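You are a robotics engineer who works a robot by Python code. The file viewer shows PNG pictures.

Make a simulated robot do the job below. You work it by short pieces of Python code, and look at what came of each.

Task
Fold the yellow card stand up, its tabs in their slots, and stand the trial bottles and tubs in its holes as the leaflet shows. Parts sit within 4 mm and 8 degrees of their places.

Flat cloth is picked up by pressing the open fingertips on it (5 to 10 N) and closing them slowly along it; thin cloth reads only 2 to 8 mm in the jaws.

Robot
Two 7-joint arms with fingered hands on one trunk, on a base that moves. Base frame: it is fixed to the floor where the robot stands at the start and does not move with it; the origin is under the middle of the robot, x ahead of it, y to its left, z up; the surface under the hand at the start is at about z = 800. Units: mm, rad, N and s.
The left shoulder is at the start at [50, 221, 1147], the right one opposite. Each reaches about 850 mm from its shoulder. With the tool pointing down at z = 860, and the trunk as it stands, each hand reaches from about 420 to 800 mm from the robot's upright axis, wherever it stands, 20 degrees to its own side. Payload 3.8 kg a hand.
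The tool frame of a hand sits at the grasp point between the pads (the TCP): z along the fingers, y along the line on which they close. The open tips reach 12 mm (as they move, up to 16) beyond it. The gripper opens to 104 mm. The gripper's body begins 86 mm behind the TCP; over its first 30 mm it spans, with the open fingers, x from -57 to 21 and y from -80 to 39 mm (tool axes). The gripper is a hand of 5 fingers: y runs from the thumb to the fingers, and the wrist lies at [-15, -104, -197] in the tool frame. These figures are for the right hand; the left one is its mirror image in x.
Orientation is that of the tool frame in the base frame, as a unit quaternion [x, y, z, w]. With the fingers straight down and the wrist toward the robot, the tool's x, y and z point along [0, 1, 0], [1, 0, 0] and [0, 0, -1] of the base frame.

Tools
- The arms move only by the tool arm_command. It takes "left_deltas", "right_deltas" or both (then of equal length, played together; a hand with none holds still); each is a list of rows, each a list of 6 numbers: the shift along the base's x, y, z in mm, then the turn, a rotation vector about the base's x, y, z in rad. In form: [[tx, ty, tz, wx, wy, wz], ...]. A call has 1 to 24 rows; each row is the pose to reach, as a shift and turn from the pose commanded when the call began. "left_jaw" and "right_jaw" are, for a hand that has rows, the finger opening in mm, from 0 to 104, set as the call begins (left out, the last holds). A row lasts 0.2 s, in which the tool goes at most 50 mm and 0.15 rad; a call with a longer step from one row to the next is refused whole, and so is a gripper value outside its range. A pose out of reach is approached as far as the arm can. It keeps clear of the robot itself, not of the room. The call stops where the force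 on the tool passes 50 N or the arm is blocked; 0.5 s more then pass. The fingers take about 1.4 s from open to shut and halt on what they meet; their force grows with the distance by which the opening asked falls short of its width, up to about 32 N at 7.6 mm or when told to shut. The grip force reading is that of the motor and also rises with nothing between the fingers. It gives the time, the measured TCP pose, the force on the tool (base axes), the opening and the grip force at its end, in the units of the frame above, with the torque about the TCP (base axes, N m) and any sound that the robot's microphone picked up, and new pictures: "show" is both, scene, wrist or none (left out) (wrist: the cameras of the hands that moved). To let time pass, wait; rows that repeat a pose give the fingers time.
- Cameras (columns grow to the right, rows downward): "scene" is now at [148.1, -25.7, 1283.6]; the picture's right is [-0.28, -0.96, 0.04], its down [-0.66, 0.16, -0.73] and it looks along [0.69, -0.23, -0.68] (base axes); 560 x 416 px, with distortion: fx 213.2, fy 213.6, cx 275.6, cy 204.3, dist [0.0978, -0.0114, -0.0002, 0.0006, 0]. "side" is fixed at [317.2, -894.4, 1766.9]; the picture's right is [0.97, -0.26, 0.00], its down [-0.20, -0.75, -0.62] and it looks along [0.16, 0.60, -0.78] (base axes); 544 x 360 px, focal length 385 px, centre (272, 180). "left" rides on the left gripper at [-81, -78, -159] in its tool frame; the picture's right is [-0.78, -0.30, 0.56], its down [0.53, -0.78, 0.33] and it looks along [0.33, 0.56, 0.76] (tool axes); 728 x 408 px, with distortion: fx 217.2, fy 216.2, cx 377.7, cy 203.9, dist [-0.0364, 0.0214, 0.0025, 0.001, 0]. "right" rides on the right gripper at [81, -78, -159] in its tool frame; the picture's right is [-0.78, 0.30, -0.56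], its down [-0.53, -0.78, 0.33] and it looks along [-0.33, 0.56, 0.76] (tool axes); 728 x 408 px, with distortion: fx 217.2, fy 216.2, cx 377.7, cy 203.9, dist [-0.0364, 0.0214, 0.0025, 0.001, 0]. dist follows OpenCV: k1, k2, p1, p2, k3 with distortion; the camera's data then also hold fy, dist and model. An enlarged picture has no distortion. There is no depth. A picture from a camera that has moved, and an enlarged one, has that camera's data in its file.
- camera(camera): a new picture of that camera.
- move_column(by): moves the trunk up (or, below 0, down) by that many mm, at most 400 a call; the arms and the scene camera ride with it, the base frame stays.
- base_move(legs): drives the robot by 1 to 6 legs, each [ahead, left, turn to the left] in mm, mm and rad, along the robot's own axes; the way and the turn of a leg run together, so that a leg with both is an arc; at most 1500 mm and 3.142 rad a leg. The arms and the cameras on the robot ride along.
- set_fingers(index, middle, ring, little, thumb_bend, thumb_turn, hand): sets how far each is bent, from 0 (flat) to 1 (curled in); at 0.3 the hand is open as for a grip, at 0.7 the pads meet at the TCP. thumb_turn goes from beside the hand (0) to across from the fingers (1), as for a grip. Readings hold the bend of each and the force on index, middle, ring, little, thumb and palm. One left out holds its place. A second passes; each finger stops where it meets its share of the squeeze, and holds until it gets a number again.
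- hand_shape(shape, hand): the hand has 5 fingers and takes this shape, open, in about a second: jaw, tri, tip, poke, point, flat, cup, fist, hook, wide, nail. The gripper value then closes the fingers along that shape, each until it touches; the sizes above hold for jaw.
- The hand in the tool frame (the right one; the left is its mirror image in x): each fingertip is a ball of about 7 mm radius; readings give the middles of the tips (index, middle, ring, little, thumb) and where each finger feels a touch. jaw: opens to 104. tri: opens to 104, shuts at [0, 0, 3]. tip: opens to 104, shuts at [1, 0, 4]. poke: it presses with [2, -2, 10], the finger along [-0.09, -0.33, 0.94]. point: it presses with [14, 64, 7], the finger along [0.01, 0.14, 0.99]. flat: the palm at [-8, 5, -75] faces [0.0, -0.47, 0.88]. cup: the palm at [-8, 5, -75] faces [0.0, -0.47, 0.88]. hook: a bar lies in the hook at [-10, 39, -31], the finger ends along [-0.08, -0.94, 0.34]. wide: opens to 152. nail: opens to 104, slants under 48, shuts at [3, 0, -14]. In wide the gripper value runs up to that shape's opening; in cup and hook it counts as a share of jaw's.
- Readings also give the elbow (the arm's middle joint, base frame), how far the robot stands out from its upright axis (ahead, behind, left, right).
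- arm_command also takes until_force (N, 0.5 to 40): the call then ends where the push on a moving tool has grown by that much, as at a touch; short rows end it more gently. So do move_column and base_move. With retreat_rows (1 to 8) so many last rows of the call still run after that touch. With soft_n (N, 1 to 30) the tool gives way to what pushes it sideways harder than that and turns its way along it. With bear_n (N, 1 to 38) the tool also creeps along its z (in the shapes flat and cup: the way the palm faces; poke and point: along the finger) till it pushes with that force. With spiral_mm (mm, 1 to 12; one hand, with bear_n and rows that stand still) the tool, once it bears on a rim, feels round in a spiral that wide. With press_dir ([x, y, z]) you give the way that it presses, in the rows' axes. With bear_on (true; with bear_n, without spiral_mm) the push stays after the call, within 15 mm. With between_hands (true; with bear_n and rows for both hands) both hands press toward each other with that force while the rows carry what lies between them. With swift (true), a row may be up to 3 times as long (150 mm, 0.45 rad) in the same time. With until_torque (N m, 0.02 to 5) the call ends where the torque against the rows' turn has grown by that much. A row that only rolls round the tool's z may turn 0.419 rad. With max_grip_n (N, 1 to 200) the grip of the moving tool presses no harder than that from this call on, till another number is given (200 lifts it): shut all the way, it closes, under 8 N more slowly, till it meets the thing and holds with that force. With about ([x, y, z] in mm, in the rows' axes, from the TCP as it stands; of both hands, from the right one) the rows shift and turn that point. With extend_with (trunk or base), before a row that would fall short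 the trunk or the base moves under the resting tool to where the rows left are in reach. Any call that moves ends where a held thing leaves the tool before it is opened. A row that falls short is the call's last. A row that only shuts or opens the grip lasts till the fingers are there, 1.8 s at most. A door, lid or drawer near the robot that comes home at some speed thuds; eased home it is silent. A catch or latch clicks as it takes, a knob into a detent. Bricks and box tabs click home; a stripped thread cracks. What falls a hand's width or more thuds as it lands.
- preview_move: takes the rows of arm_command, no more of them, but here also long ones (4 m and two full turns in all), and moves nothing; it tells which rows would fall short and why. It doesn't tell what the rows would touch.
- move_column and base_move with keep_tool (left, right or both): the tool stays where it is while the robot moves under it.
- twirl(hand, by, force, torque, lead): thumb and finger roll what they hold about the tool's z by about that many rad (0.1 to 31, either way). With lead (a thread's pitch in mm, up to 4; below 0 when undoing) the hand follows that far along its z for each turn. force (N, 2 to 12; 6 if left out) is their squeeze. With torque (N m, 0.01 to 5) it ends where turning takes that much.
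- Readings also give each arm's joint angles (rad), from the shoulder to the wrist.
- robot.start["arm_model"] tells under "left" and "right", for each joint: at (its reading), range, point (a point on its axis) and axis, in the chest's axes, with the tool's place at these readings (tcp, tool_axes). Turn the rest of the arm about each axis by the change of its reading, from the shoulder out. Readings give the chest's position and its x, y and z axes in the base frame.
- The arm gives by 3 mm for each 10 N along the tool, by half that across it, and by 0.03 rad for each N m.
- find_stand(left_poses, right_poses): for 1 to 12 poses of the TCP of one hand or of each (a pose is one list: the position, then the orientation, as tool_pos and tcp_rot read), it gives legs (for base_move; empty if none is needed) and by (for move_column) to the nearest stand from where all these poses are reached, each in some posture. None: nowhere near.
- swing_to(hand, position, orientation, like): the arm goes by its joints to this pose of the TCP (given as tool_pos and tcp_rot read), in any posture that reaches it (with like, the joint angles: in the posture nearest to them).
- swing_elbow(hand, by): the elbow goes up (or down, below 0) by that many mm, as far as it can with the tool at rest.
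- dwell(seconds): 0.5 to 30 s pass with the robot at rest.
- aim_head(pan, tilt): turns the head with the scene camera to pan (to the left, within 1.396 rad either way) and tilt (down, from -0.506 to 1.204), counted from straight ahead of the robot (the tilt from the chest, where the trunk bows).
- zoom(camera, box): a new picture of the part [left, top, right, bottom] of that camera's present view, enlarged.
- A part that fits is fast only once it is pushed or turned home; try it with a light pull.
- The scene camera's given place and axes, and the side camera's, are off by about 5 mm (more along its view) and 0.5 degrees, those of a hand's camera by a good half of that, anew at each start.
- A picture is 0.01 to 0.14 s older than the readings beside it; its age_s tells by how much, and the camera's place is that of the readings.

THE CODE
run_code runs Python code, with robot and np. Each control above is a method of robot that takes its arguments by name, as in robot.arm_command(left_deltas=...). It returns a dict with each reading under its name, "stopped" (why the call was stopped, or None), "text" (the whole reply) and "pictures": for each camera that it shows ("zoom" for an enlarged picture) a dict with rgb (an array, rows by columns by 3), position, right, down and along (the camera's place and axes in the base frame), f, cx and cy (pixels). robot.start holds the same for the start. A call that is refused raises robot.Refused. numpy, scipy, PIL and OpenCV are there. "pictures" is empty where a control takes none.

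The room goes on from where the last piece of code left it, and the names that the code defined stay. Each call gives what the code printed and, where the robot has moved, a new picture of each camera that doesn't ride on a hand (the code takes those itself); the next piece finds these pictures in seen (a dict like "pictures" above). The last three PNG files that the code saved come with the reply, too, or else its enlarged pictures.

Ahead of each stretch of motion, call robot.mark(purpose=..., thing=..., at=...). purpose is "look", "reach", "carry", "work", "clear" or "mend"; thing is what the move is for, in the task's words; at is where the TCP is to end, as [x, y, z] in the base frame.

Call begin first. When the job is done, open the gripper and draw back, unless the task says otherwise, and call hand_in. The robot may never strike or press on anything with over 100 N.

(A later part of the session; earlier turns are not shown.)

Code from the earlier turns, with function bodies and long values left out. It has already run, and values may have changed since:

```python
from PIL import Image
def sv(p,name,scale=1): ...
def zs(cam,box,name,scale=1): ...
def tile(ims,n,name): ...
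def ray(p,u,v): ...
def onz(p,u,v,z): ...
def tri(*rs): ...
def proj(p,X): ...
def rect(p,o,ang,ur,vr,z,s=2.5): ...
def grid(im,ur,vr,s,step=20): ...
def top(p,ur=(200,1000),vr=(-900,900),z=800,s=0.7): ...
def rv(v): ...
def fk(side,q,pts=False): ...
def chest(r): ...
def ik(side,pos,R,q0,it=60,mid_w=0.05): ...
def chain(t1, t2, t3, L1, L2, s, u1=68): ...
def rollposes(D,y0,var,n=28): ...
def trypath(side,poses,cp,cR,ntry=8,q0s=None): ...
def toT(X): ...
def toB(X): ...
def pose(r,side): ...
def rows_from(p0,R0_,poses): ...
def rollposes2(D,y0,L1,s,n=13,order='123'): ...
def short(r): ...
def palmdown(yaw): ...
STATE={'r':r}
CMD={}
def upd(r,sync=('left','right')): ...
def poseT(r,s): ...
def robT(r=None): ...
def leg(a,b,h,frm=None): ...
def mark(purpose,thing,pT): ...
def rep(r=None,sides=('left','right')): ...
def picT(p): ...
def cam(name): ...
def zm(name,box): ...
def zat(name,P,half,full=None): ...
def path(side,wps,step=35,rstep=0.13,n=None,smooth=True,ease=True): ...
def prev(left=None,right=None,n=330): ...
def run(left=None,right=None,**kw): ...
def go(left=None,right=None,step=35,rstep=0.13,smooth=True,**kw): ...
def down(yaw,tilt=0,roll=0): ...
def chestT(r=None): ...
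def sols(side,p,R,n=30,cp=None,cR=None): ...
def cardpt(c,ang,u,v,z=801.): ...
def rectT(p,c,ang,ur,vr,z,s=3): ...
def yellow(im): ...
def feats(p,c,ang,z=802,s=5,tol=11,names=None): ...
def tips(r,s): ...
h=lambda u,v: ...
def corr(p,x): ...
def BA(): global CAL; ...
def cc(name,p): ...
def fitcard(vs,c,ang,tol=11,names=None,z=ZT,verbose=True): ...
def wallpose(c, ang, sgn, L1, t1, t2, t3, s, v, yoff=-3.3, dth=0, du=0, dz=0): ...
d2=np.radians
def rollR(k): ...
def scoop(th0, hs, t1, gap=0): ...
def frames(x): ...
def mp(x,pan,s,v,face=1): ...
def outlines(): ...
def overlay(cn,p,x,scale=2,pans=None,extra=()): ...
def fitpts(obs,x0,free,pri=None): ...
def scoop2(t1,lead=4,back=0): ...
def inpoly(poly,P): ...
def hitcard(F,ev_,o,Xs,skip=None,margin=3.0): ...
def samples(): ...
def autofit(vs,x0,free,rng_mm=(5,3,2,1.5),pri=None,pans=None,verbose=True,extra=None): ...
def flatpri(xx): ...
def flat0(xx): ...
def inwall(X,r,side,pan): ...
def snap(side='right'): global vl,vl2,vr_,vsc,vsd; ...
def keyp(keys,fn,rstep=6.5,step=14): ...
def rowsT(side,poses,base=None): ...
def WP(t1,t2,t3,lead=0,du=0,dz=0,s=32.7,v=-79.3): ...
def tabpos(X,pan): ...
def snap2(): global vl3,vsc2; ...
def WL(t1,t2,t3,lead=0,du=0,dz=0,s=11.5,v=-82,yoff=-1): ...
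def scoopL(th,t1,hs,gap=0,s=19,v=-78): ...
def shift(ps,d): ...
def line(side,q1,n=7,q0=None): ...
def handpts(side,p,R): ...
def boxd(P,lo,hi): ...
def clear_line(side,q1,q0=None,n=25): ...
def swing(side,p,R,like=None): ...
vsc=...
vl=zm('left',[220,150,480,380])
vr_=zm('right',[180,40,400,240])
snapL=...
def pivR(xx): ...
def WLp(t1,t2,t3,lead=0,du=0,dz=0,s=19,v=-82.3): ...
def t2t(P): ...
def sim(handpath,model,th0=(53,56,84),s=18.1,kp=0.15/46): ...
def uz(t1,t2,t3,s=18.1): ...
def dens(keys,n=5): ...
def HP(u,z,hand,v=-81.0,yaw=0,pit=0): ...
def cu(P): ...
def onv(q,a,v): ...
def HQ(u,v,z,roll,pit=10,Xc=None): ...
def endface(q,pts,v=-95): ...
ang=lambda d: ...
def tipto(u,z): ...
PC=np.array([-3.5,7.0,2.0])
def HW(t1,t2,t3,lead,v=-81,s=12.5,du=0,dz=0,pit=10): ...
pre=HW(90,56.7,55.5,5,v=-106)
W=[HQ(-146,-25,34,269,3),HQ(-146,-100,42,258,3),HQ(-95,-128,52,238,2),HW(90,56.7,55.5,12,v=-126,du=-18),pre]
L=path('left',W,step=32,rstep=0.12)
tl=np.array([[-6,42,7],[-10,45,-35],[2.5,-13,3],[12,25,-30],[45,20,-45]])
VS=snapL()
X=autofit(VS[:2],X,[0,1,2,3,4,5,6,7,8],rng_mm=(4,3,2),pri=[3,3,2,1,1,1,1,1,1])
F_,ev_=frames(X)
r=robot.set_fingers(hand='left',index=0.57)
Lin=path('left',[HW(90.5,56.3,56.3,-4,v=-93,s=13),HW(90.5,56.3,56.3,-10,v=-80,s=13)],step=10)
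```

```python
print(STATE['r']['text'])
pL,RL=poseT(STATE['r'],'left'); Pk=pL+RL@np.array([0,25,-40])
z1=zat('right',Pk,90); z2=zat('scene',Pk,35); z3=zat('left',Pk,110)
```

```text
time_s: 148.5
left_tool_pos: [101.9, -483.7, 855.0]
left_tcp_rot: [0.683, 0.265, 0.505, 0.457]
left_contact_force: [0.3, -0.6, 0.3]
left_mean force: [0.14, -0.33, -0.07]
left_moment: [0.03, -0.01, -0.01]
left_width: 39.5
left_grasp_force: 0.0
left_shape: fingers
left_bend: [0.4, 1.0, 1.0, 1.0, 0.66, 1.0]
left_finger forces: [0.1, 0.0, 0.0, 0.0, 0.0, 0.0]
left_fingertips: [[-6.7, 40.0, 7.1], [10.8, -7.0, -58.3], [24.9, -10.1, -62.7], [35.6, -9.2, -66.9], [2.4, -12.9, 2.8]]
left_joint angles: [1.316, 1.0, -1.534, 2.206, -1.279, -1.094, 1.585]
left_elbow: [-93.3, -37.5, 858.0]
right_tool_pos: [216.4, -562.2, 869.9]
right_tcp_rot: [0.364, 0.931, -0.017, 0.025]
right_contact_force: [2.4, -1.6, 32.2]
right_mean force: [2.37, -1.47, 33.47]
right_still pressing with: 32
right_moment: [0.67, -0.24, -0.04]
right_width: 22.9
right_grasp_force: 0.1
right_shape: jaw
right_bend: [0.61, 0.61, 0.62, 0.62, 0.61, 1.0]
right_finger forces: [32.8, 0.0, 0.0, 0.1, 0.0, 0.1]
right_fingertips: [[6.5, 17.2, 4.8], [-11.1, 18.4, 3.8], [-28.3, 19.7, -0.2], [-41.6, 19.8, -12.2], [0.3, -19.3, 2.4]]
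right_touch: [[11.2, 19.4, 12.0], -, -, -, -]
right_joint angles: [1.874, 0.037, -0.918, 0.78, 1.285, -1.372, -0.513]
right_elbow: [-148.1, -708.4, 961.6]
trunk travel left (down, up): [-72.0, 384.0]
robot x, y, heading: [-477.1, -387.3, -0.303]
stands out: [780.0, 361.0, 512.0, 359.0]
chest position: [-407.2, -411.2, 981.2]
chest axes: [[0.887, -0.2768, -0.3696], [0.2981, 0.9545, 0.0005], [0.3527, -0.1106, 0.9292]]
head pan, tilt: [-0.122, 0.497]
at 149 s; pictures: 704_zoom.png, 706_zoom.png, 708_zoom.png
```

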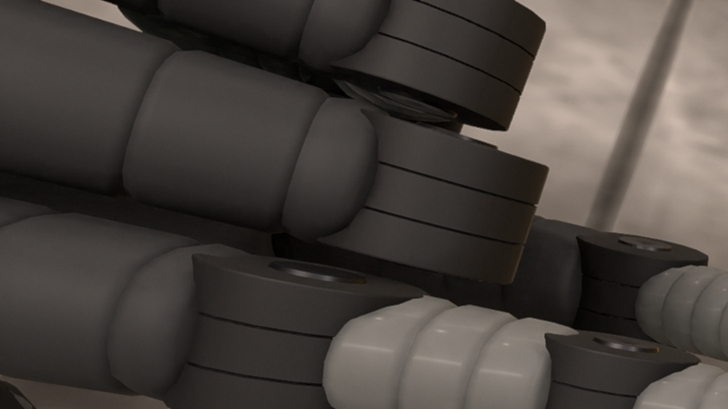

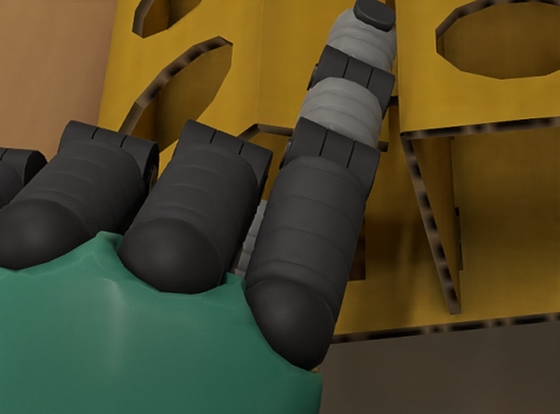

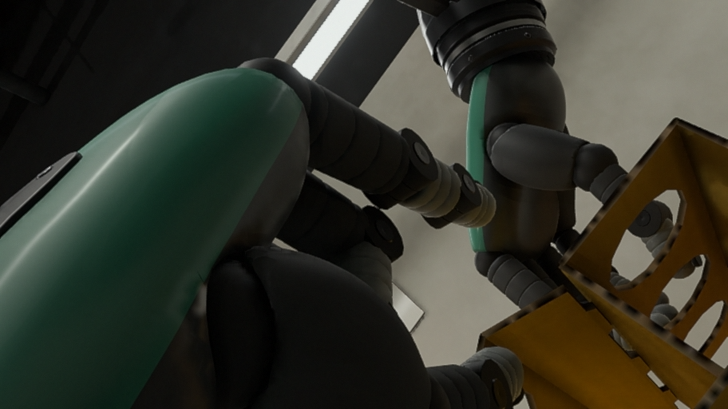

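```python
r=robot.set_fingers(hand='left',index=0.56,middle=0.72,thumb_bend=0.6); STATE['r']=r; print(r['left_fingertips'],r['left_bend'],r.get('left_touch'))
if r['left_bend'][0]>0.5:
    r=robot.set_fingers(hand='left',middle=1.0); STATE['r']=r; print(r['left_fingertips'],r['left_bend'],r.get('left_touch'))
inwall(X,STATE['r'],'left','L3')
VS=snapL()
```

```text
[[-8.1, 42.1, 7.0], [9.6, -6.3, -29.2], [24.9, -10.1, -62.7], [35.6, -9.2, -66.9], [4.6, -19.7, 3.0]] [0.39, 0.84, 1.0, 1.0, 0.6, 1.0] None
s,v,n of TCP,index,middle,ring,little,thumb
 [[7.0, -109.8, 5.7], [19.0, -104.7, -35.7], [-7.9, -136.9, 11.2], [-29.1, -167.2, 13.8], [-40.3, -169.4, 12.1], [1.7, -105.9, 25.0]] tilt 3.848930477974284 -0.40439260497839047
at 150 s; pictures: scene, side, 711_zoom.png, 712_zoom.png, 713_zoom.png
```

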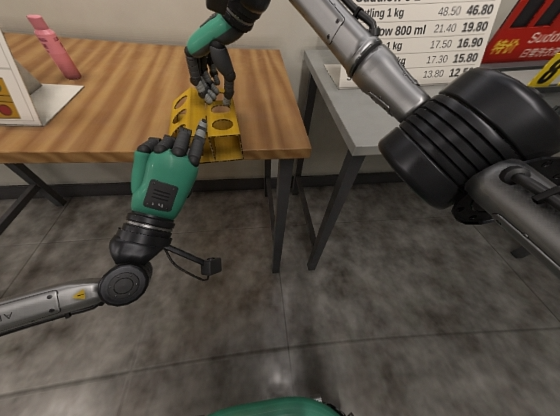

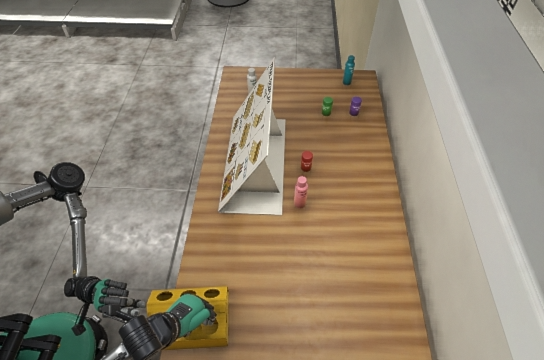

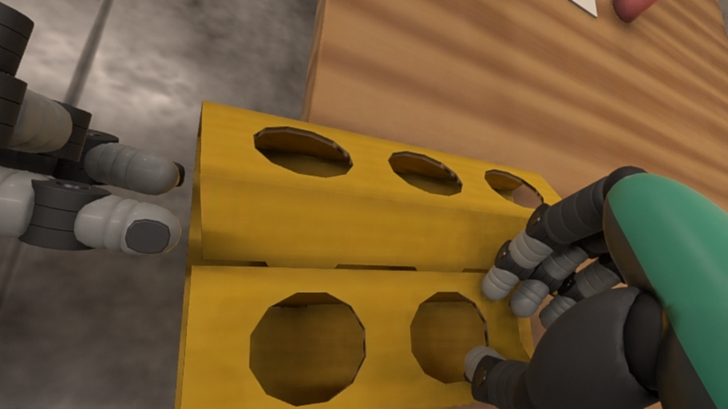

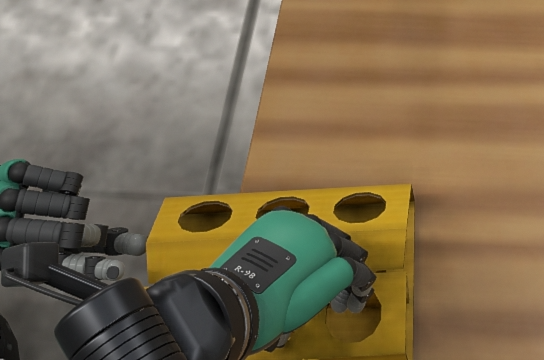

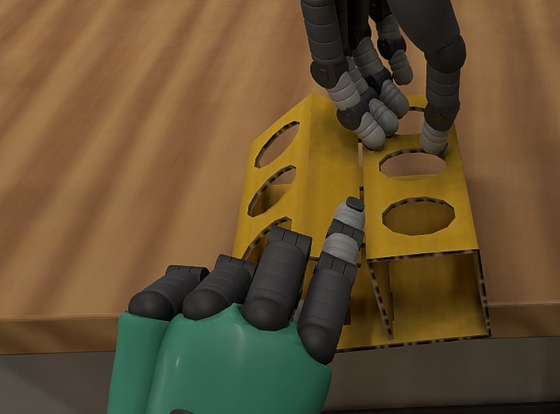

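```python
r=robot.arm_command(left_deltas=[[0]*6]*5,left_jaw=34); STATE['r']=r; print(r['left_fingertips'],r['left_bend'],r.get('left_touch'),r['left_shape'],r['left_width'],r.get('right_still pressing with'))
if r['left_bend'][0]>0.5 and r['left_bend'][1]<0.7:
    r=robot.set_fingers(hand='left',middle=1.0,ring=1.0,little=1.0,thumb_bend=0.68); STATE['r']=r; print(r['left_fingertips'],r['left_bend'],r.get('left_touch'))
inwall(X,STATE['r'],'left','L3')
VS=snapL()
```

```text
[[-5.9, 24.3, 3.6], [11.4, 24.5, 3.6], [27.8, 23.2, -0.2], [41.8, 27.0, -11.7], [0.1, -25.4, 2.9]] [0.57, 0.57, 0.57, 0.57, 0.57, 1.0] None jaw 33.4 32
[[-5.9, 24.3, 3.6], [9.8, -18.1, -26.8], [23.6, -22.5, -32.2], [34.1, -18.1, -35.7], [-3.0, -11.8, 3.0]] [0.57, 0.85, 0.86, 0.85, 0.68, 1.0] None
s,v,n of TCP,index,middle,ring,little,thumb
 [[7.0, -109.9, 5.7], [15.1, -107.6, -18.2], [-8.5, -134.5, 22.9], [-23.3, -137.4, 26.4], [-33.9, -139.0, 21.3], [9.7, -107.4, 17.7]] tilt 3.848930477974284 -0.40439260497839047
at 153 s; pictures: scene, side, 718_zoom.png, 719_zoom.png, 720_zoom.png
```

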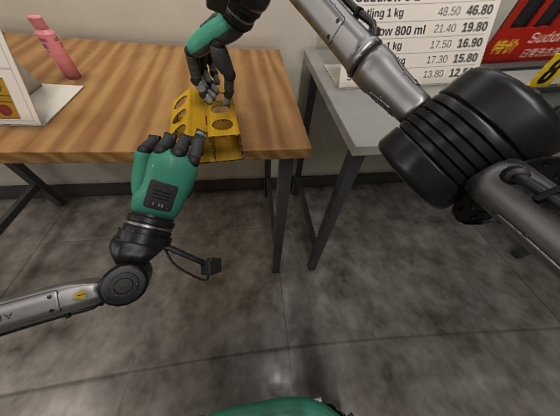

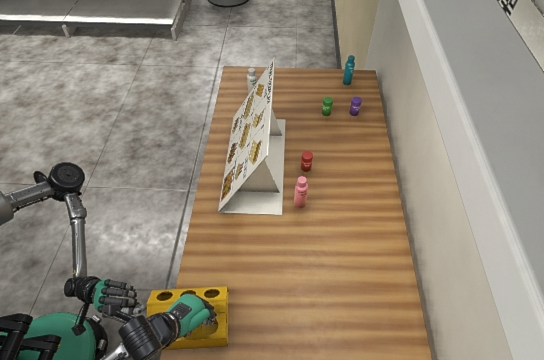

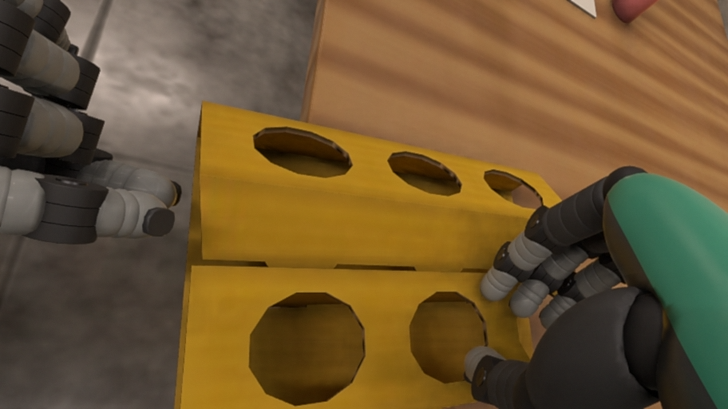

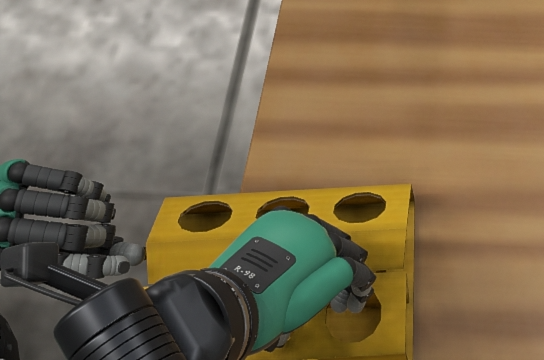

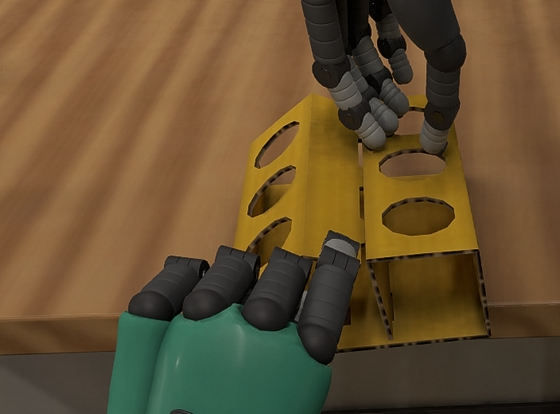

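```python
PC=np.array([-4.5,6.3,2.5])
pc_,Rc_=CMD['left']; pm,Rm=poseT(STATE['r'],'left'); print(pm-pc_)
Lin=path('left',[HW(90.5,56.3,56.3,1,v=-95,s=12.5),HW(90.5,56.3,56.3,-2,v=-80.5,s=12.5)],step=9)
pv=prev(left=Lin); print(len(Lin),pv)
if pv=='ok':
    mark('reach','inner wall of the low tier',Lin[-1][0])
    r=run(left=Lin,until_force=4); rep(r,('left',)); print(r['left_fingertips'],r['left_bend'],r.get('left_touch'))
    inwall(X,STATE['r'],'left','L3')
    VS=snapL(); sv(vsc,'a.png',2); sv(vr_,'b.png',1); sv(vl,'c.png',2)
```

```text
[-2.68  0.77  1.16]
3 ok
t 154.7 stopped None robT [-334.07 -515.78    0.01] chest [-407.1, -411.3, 981.2] [ 0.89 -0.28 -0.37]
  left pT [ 273.56 -426.44  853.2 ] z [ 1.   -0.06 -0.06] y [ 0.04 -0.36  0.93] F [-0.66  0.42  0.  ] M [ 0.02 -0.    0.01] w 20.0 g 0.1 ff [0.1, 0.0, 0.1, 0.0, 0.0, 0.0] 
    q [1.307, 0.932, -1.497, 2.094, -1.3, -1.114, 1.712] elbow [-64.5  -76.89 848.5 ]
[[-5.9, 24.3, 3.6], [9.3, -11.3, -53.1], [24.3, -14.7, -59.7], [34.5, -15.2, -59.3], [-1.2, -11.2, 2.3]] [0.57, 0.97, 0.98, 0.96, 0.68, 1.0] None
s,v,n of TCP,index,middle,ring,little,thumb
 [[8.5, -82.7, 6.9], [14.0, -80.3, -17.6], [-9.5, -133.3, 19.0], [-25.3, -137.2, 23.0], [-35.3, -135.0, 23.9], [10.4, -80.6, 18.0]] tilt -2.0667744266406314 -0.19861700597920048
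at 155 s; pictures: scene, side, a.png, b.png, c.png
```

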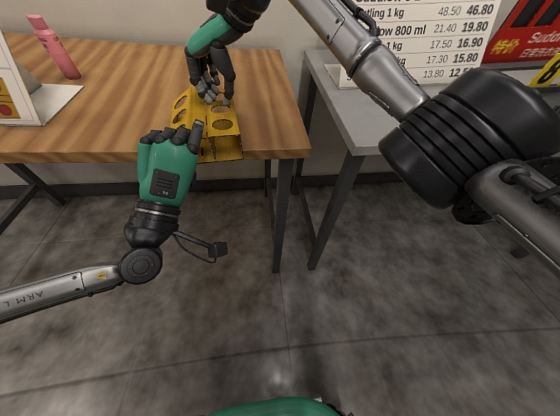

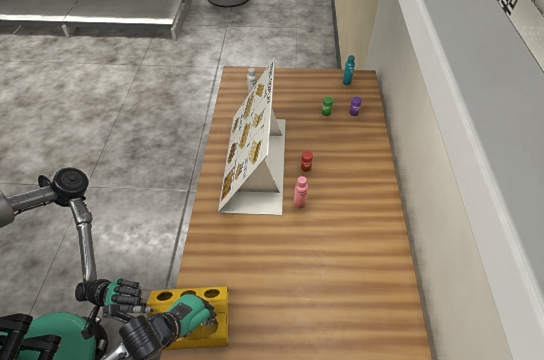

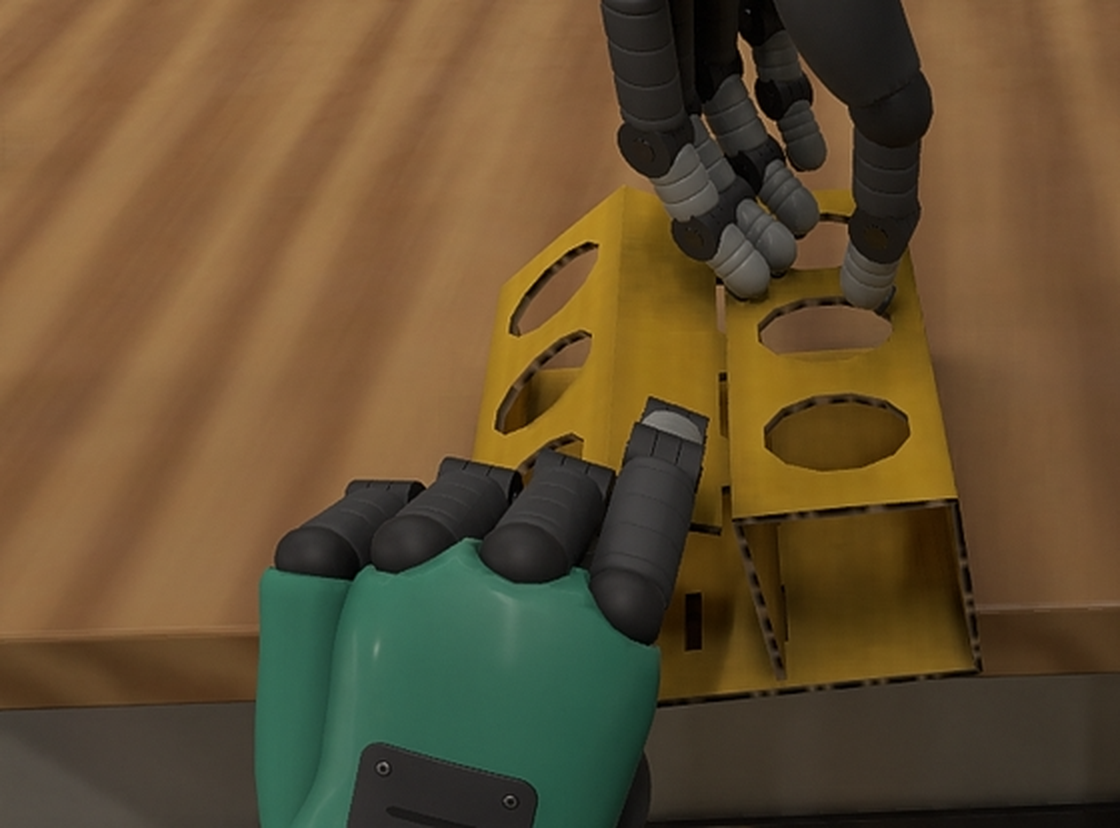

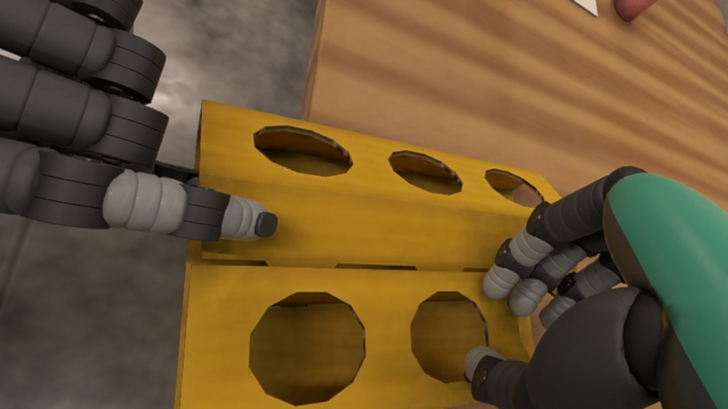

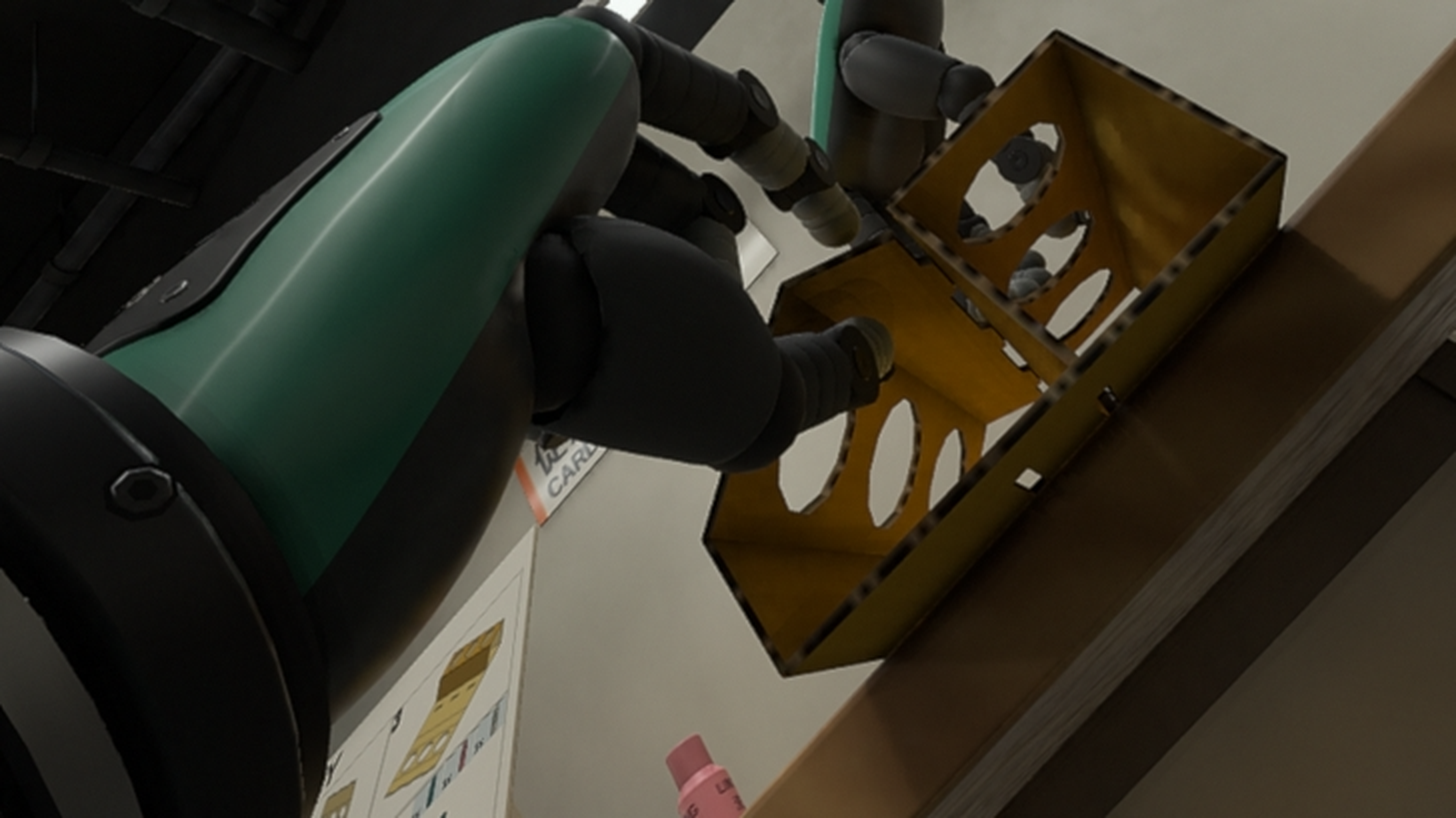

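```python
r=robot.set_fingers(hand='left',index=0.78,thumb_bend=0.80); STATE['r']=r; rep(r); print(r['left_fingertips'],r['left_bend'],r.get('left_touch'))
VS=snapL()
X=autofit(VS[:2],X,[0,1,2,3,4,5,6,7,8],rng_mm=(6,4,3,2),pri=[3,3,2,1,1,1,2,5,8]); X[9:11]=0
F_,ev_=frames(X); b0,eu_,ez_=F_['B']
inwall(X,STATE['r'],'left','L3')
Image.fromarray(overlay('scene',vsc,X)).save('o_scene.png'); Image.fromarray(overlay('right',vr_,X)).save('o_right.png'); sv(vl,'c.png',2)
```

```text
t 155.7 stopped None robT [-334.1  -515.68    0.01] chest [-404.8, -412.0, 981.3] [ 0.89 -0.28 -0.37]
  left pT [ 275.05 -426.16  852.6 ] z [ 1.   -0.06 -0.06] y [ 0.03 -0.36  0.93] F [ 2.13  0.9  -0.6 ] M [-0.05 -0.06  0.  ] w 0.0 g 14.3 ff [13.3, 0.1, 0.0, 0.0, 15.7, 0.0] 
    q [1.307, 0.932, -1.497, 2.089, -1.307, -1.115, 1.719] elbow [-66.42 -76.15 851.5 ]
  right pT [ 379.31 -468.1   871.  ] z [ 0.05 -0.03 -1.  ] y [ 0.42  0.91 -0.01] F [ 1.85 -1.5  34.6 ] M [ 0.63  0.   -0.06] w 22.1 g 0.1 ff [33.6, 0.1, 0.0, 0.0, 0.1, 0.0] 
    q [1.876, 0.037, -0.918, 0.778, 1.286, -1.372, -0.513] elbow [  77.65 -718.89  961.6 ]
[[-7.8, 14.8, 2.7], [10.0, -6.7, -56.6], [25.0, -10.1, -62.3], [35.9, -9.1, -66.2], [-4.6, 2.3, -2.1]] [0.65, 1.0, 1.0, 0.99, 0.71, 1.0] [[-8.1, 10.6, 2.9], None, None, None, [-2.8, 8.1, -2.0]]
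{'scene:B': (17, 0.56), 'scene:T2': (23, 0.45), 'scene:L2': (29, 0.12), 'scene:L3': (5, 0.15), 'right:B': (2, 0.84), 'right:T2': (1, 0.25), 'right:L1': (4, 0.59), 'right:L2': (37, 0.25)} shifts [ 0.31  1.15  0.1  -0.47]
fit [ 357.61 -433.68  -83.76   91.18   88.31   91.09   90.15   55.78   58.42    0.      0.      0.  ]
s,v,n of TCP,index,middle,ring,little,thumb
 [[9.0, -81.2, 8.0], [16.3, -80.1, -7.3], [-10.5, -135.1, 16.3], [-26.0, -138.0, 20.6], [-37.5, -139.9, 20.3], [13.0, -84.2, 5.5]] tilt -3.32529543986385 -0.47797563658294845
at 156 s; pictures: scene, side, o_scene.png, o_right.png, c.png
```

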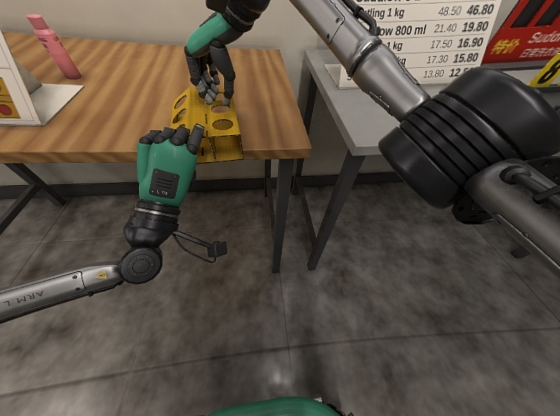

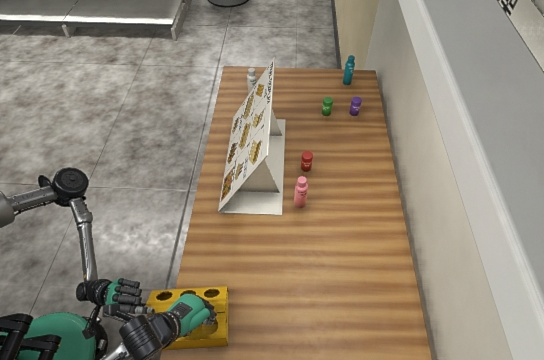

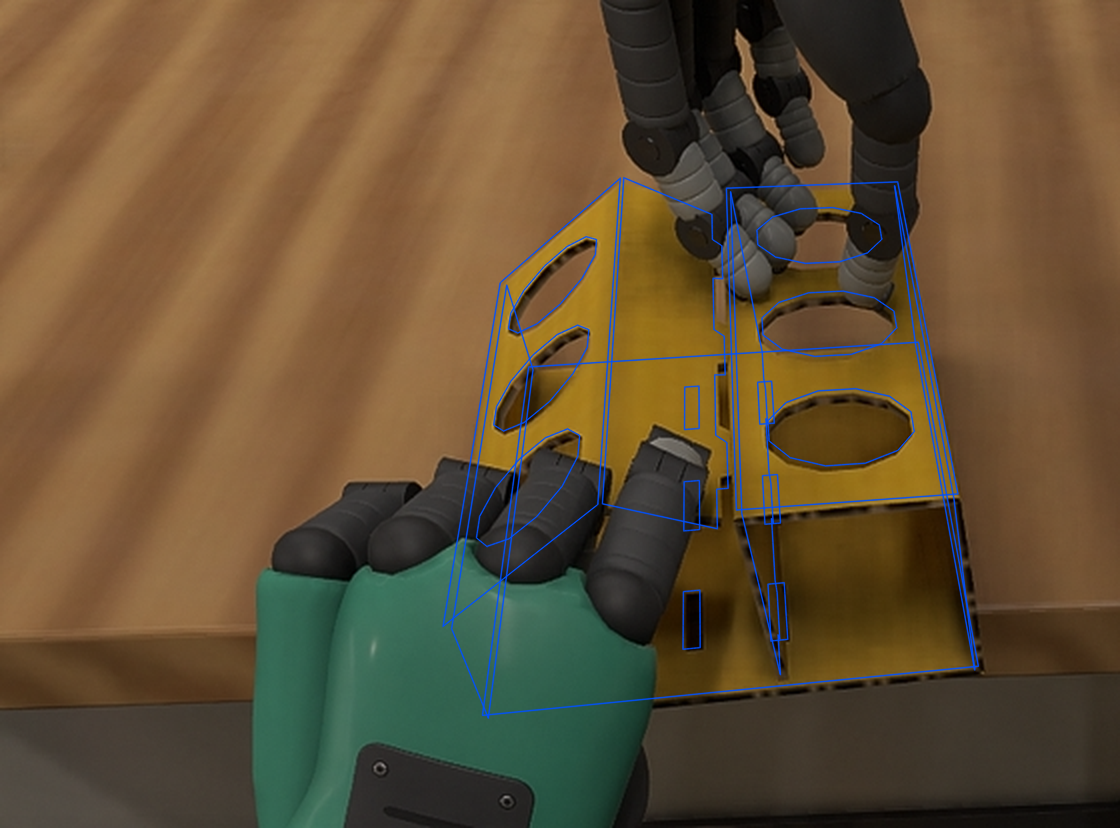

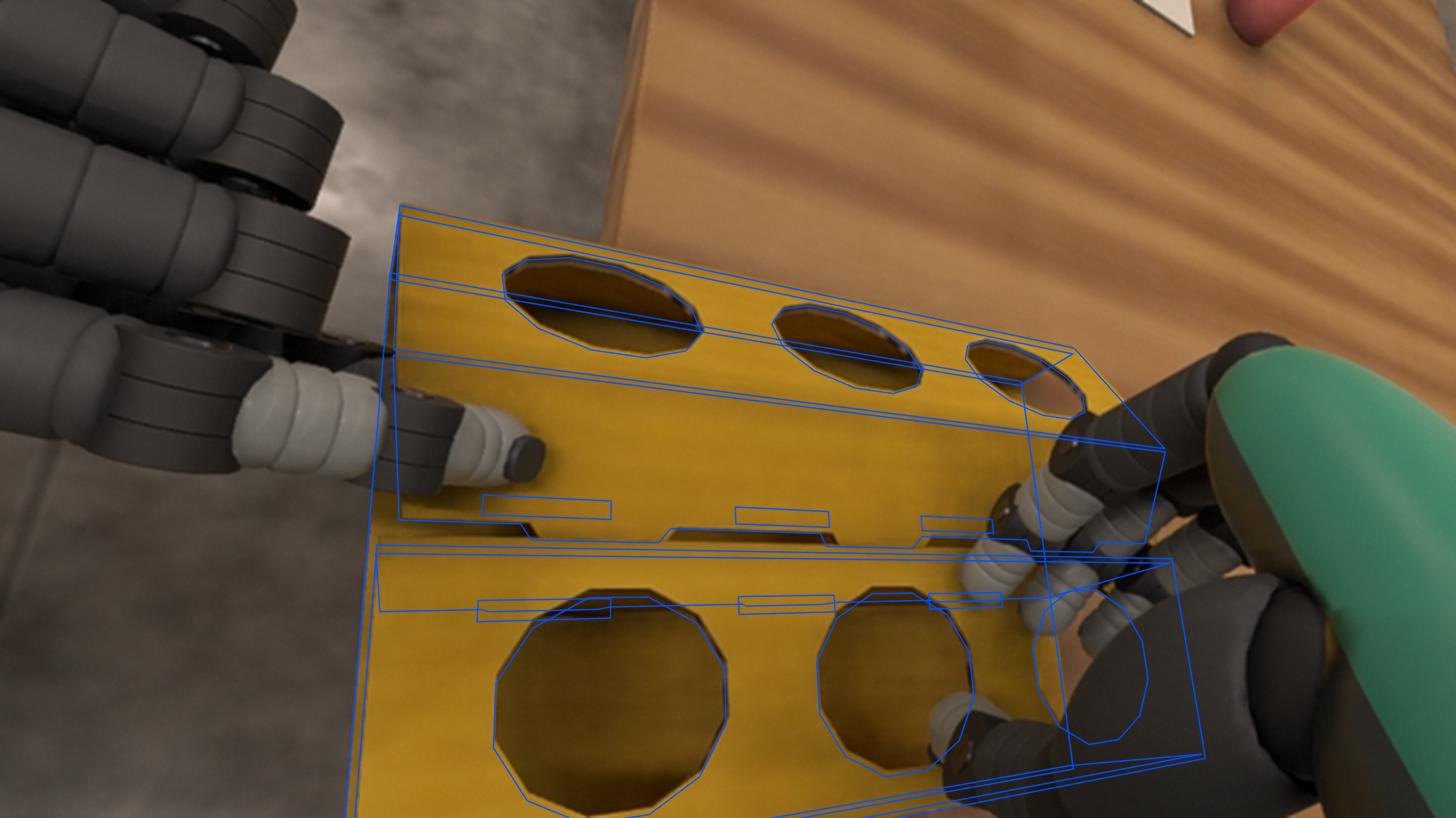

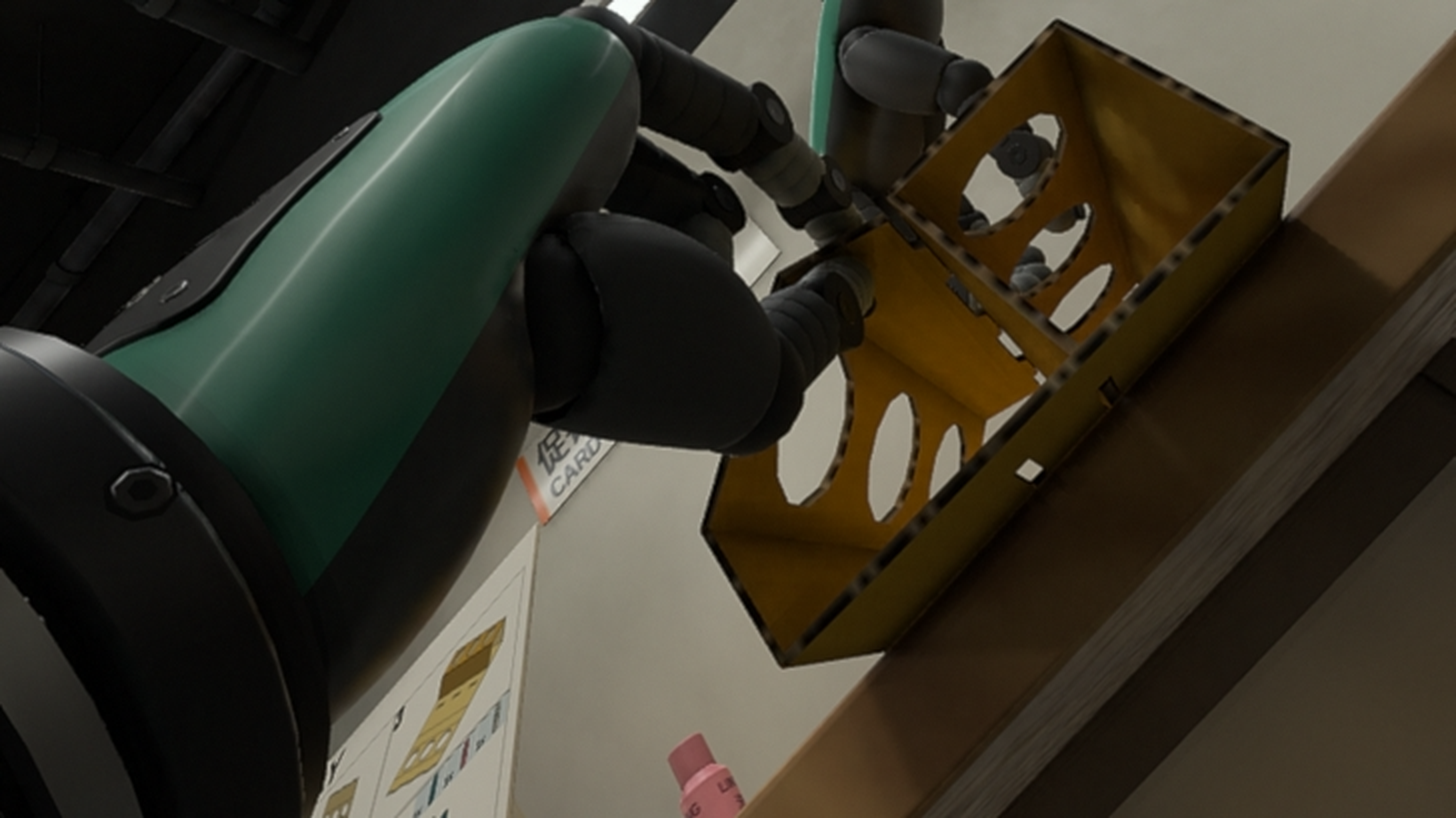

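```python
r=STATE['r']; ft=np.array(r['left_fingertips']); PC=(ft[0]+ft[4])/2; print(PC)
CMD['left']=poseT(r,'left')
HW2=lambda t1,t2,t3,lead,du=0,dz=0: HW(t1,t2,t3,lead,v=-82.2,s=14.6,du=du,dz=dz)
print(HW2(90.15,55.8,58.4,-3.3)[0]-CMD['left'][0])
L=keyp([(90.15,55.8,58.4,-3.3),(90,57,75,8),(90,60,89,14),(90,69,96,18),(90,81,93,17)],HW2,rstep=6,step=7)
pv=prev(left=L); print(len(L),pv)
if pv=='ok':
    mark('work','low tier of the card stand',L[-1][0])
    r=run(left=L); rep(r); print(r['left_fingertips'],r['left_bend'],r.get('left_touch'),r.get('right_still pressing with'))
    VS=snapL()
    X0=X.copy(); X0[6:9]=[90,81,92]
    X=autofit(VS[:2],X0,[0,1,2,3,4,5,6,7,8],rng_mm=(6,4,3,2),pri=[3,3,2,1,1,1,5,5,10]); X[9:11]=0
    F_,ev_=frames(X); b0,eu_,ez_=F_['B']
    inwall(X,STATE['r'],'left','L3'); tabpos(X,'L3')
    Image.fromarray(overlay('scene',vsc,X)).save('o_scene.png'); Image.fromarray(overlay('right',vr_,X)).save('o_right.png'); Image.fromarray(overlay('left',vl,X)).save('o_left.png')
```

```text
[-6.2   8.55  0.3 ]
[-0.21  0.4  -0.82]
15 ok
t 159.2 stopped None robT [-334.07 -515.78    0.01] chest [-406.5, -411.6, 981.7] [ 0.89 -0.28 -0.37]
  left pT [ 273.26 -425.48  835.5 ] z [ 0.98  0.14 -0.16] y [ 0.11 -0.98 -0.19] F [-1.06  2.6   1.5 ] M [-0.13 -0.04 -0.18] w 0.0 g 21.1 ff [24.1, 0.0, 0.0, 0.0, 18.5, 0.0] 
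    q [2.025, 1.035, -1.871, 2.297, 0.014, -0.726, -0.024] elbow [-49.77 -58.13 969.7 ]
  right pT [ 378.5  -467.52  869.5 ] z [ 0.05 -0.04 -1.  ] y [ 0.42  0.91 -0.02] F [ 2.23 -2.33 32.6 ] M [ 0.67  0.02 -0.04] w 24.1 g 0.0 ff [32.4, 0.0, 0.0, 0.0, 0.0, 0.1] 
    q [1.874, 0.037, -0.92, 0.778, 1.285, -1.372, -0.515] elbow [  77.35 -720.25  963.1 ]
[[-5.9, 15.0, 2.9], [10.0, -6.7, -56.6], [25.0, -10.1, -62.3], [35.9, -9.1, -66.2], [-9.1, 3.8, -2.9]] [0.65, 1.0, 1.0, 1.0, 0.73, 0.99] [[-8.3, 12.1, 3.2], None, None, None, [-6.7, 5.2, -3.9]] 32
{'scene:B': (10, 0.6), 'scene:T2': (26, 0.4), 'scene:L1': (19, 0.11), 'scene:L2': (14, 0.29), 'scene:L3': (5, 0.66), 'right:B': (5, 0.44), 'right:L1': (25, 0.95), 'right:L2': (35, 0.76), 'right:L3': (3, 1.18)} shifts [ 0.56  0.73 -0.25 -0.11]
fit [ 357.22 -434.3   -82.5    91.56   88.52   91.09   78.71   92.1    81.96    0.      0.      0.  ]
s,v,n of TCP,index,middle,ring,little,thumb
 [[4.4, -82.1, 2.7], [17.0, -80.5, -7.6], [-16.1, -136.2, 0.5], [-31.6, -139.3, -3.8], [-41.2, -141.3, -10.0], [13.6, -86.5, 3.5]] tilt 28.116978920713457 -1.119703072330106
tab tip u -9.2, above base top 7.6
at 159 s; pictures: scene, side, o_scene.png, o_right.png, o_left.png
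```

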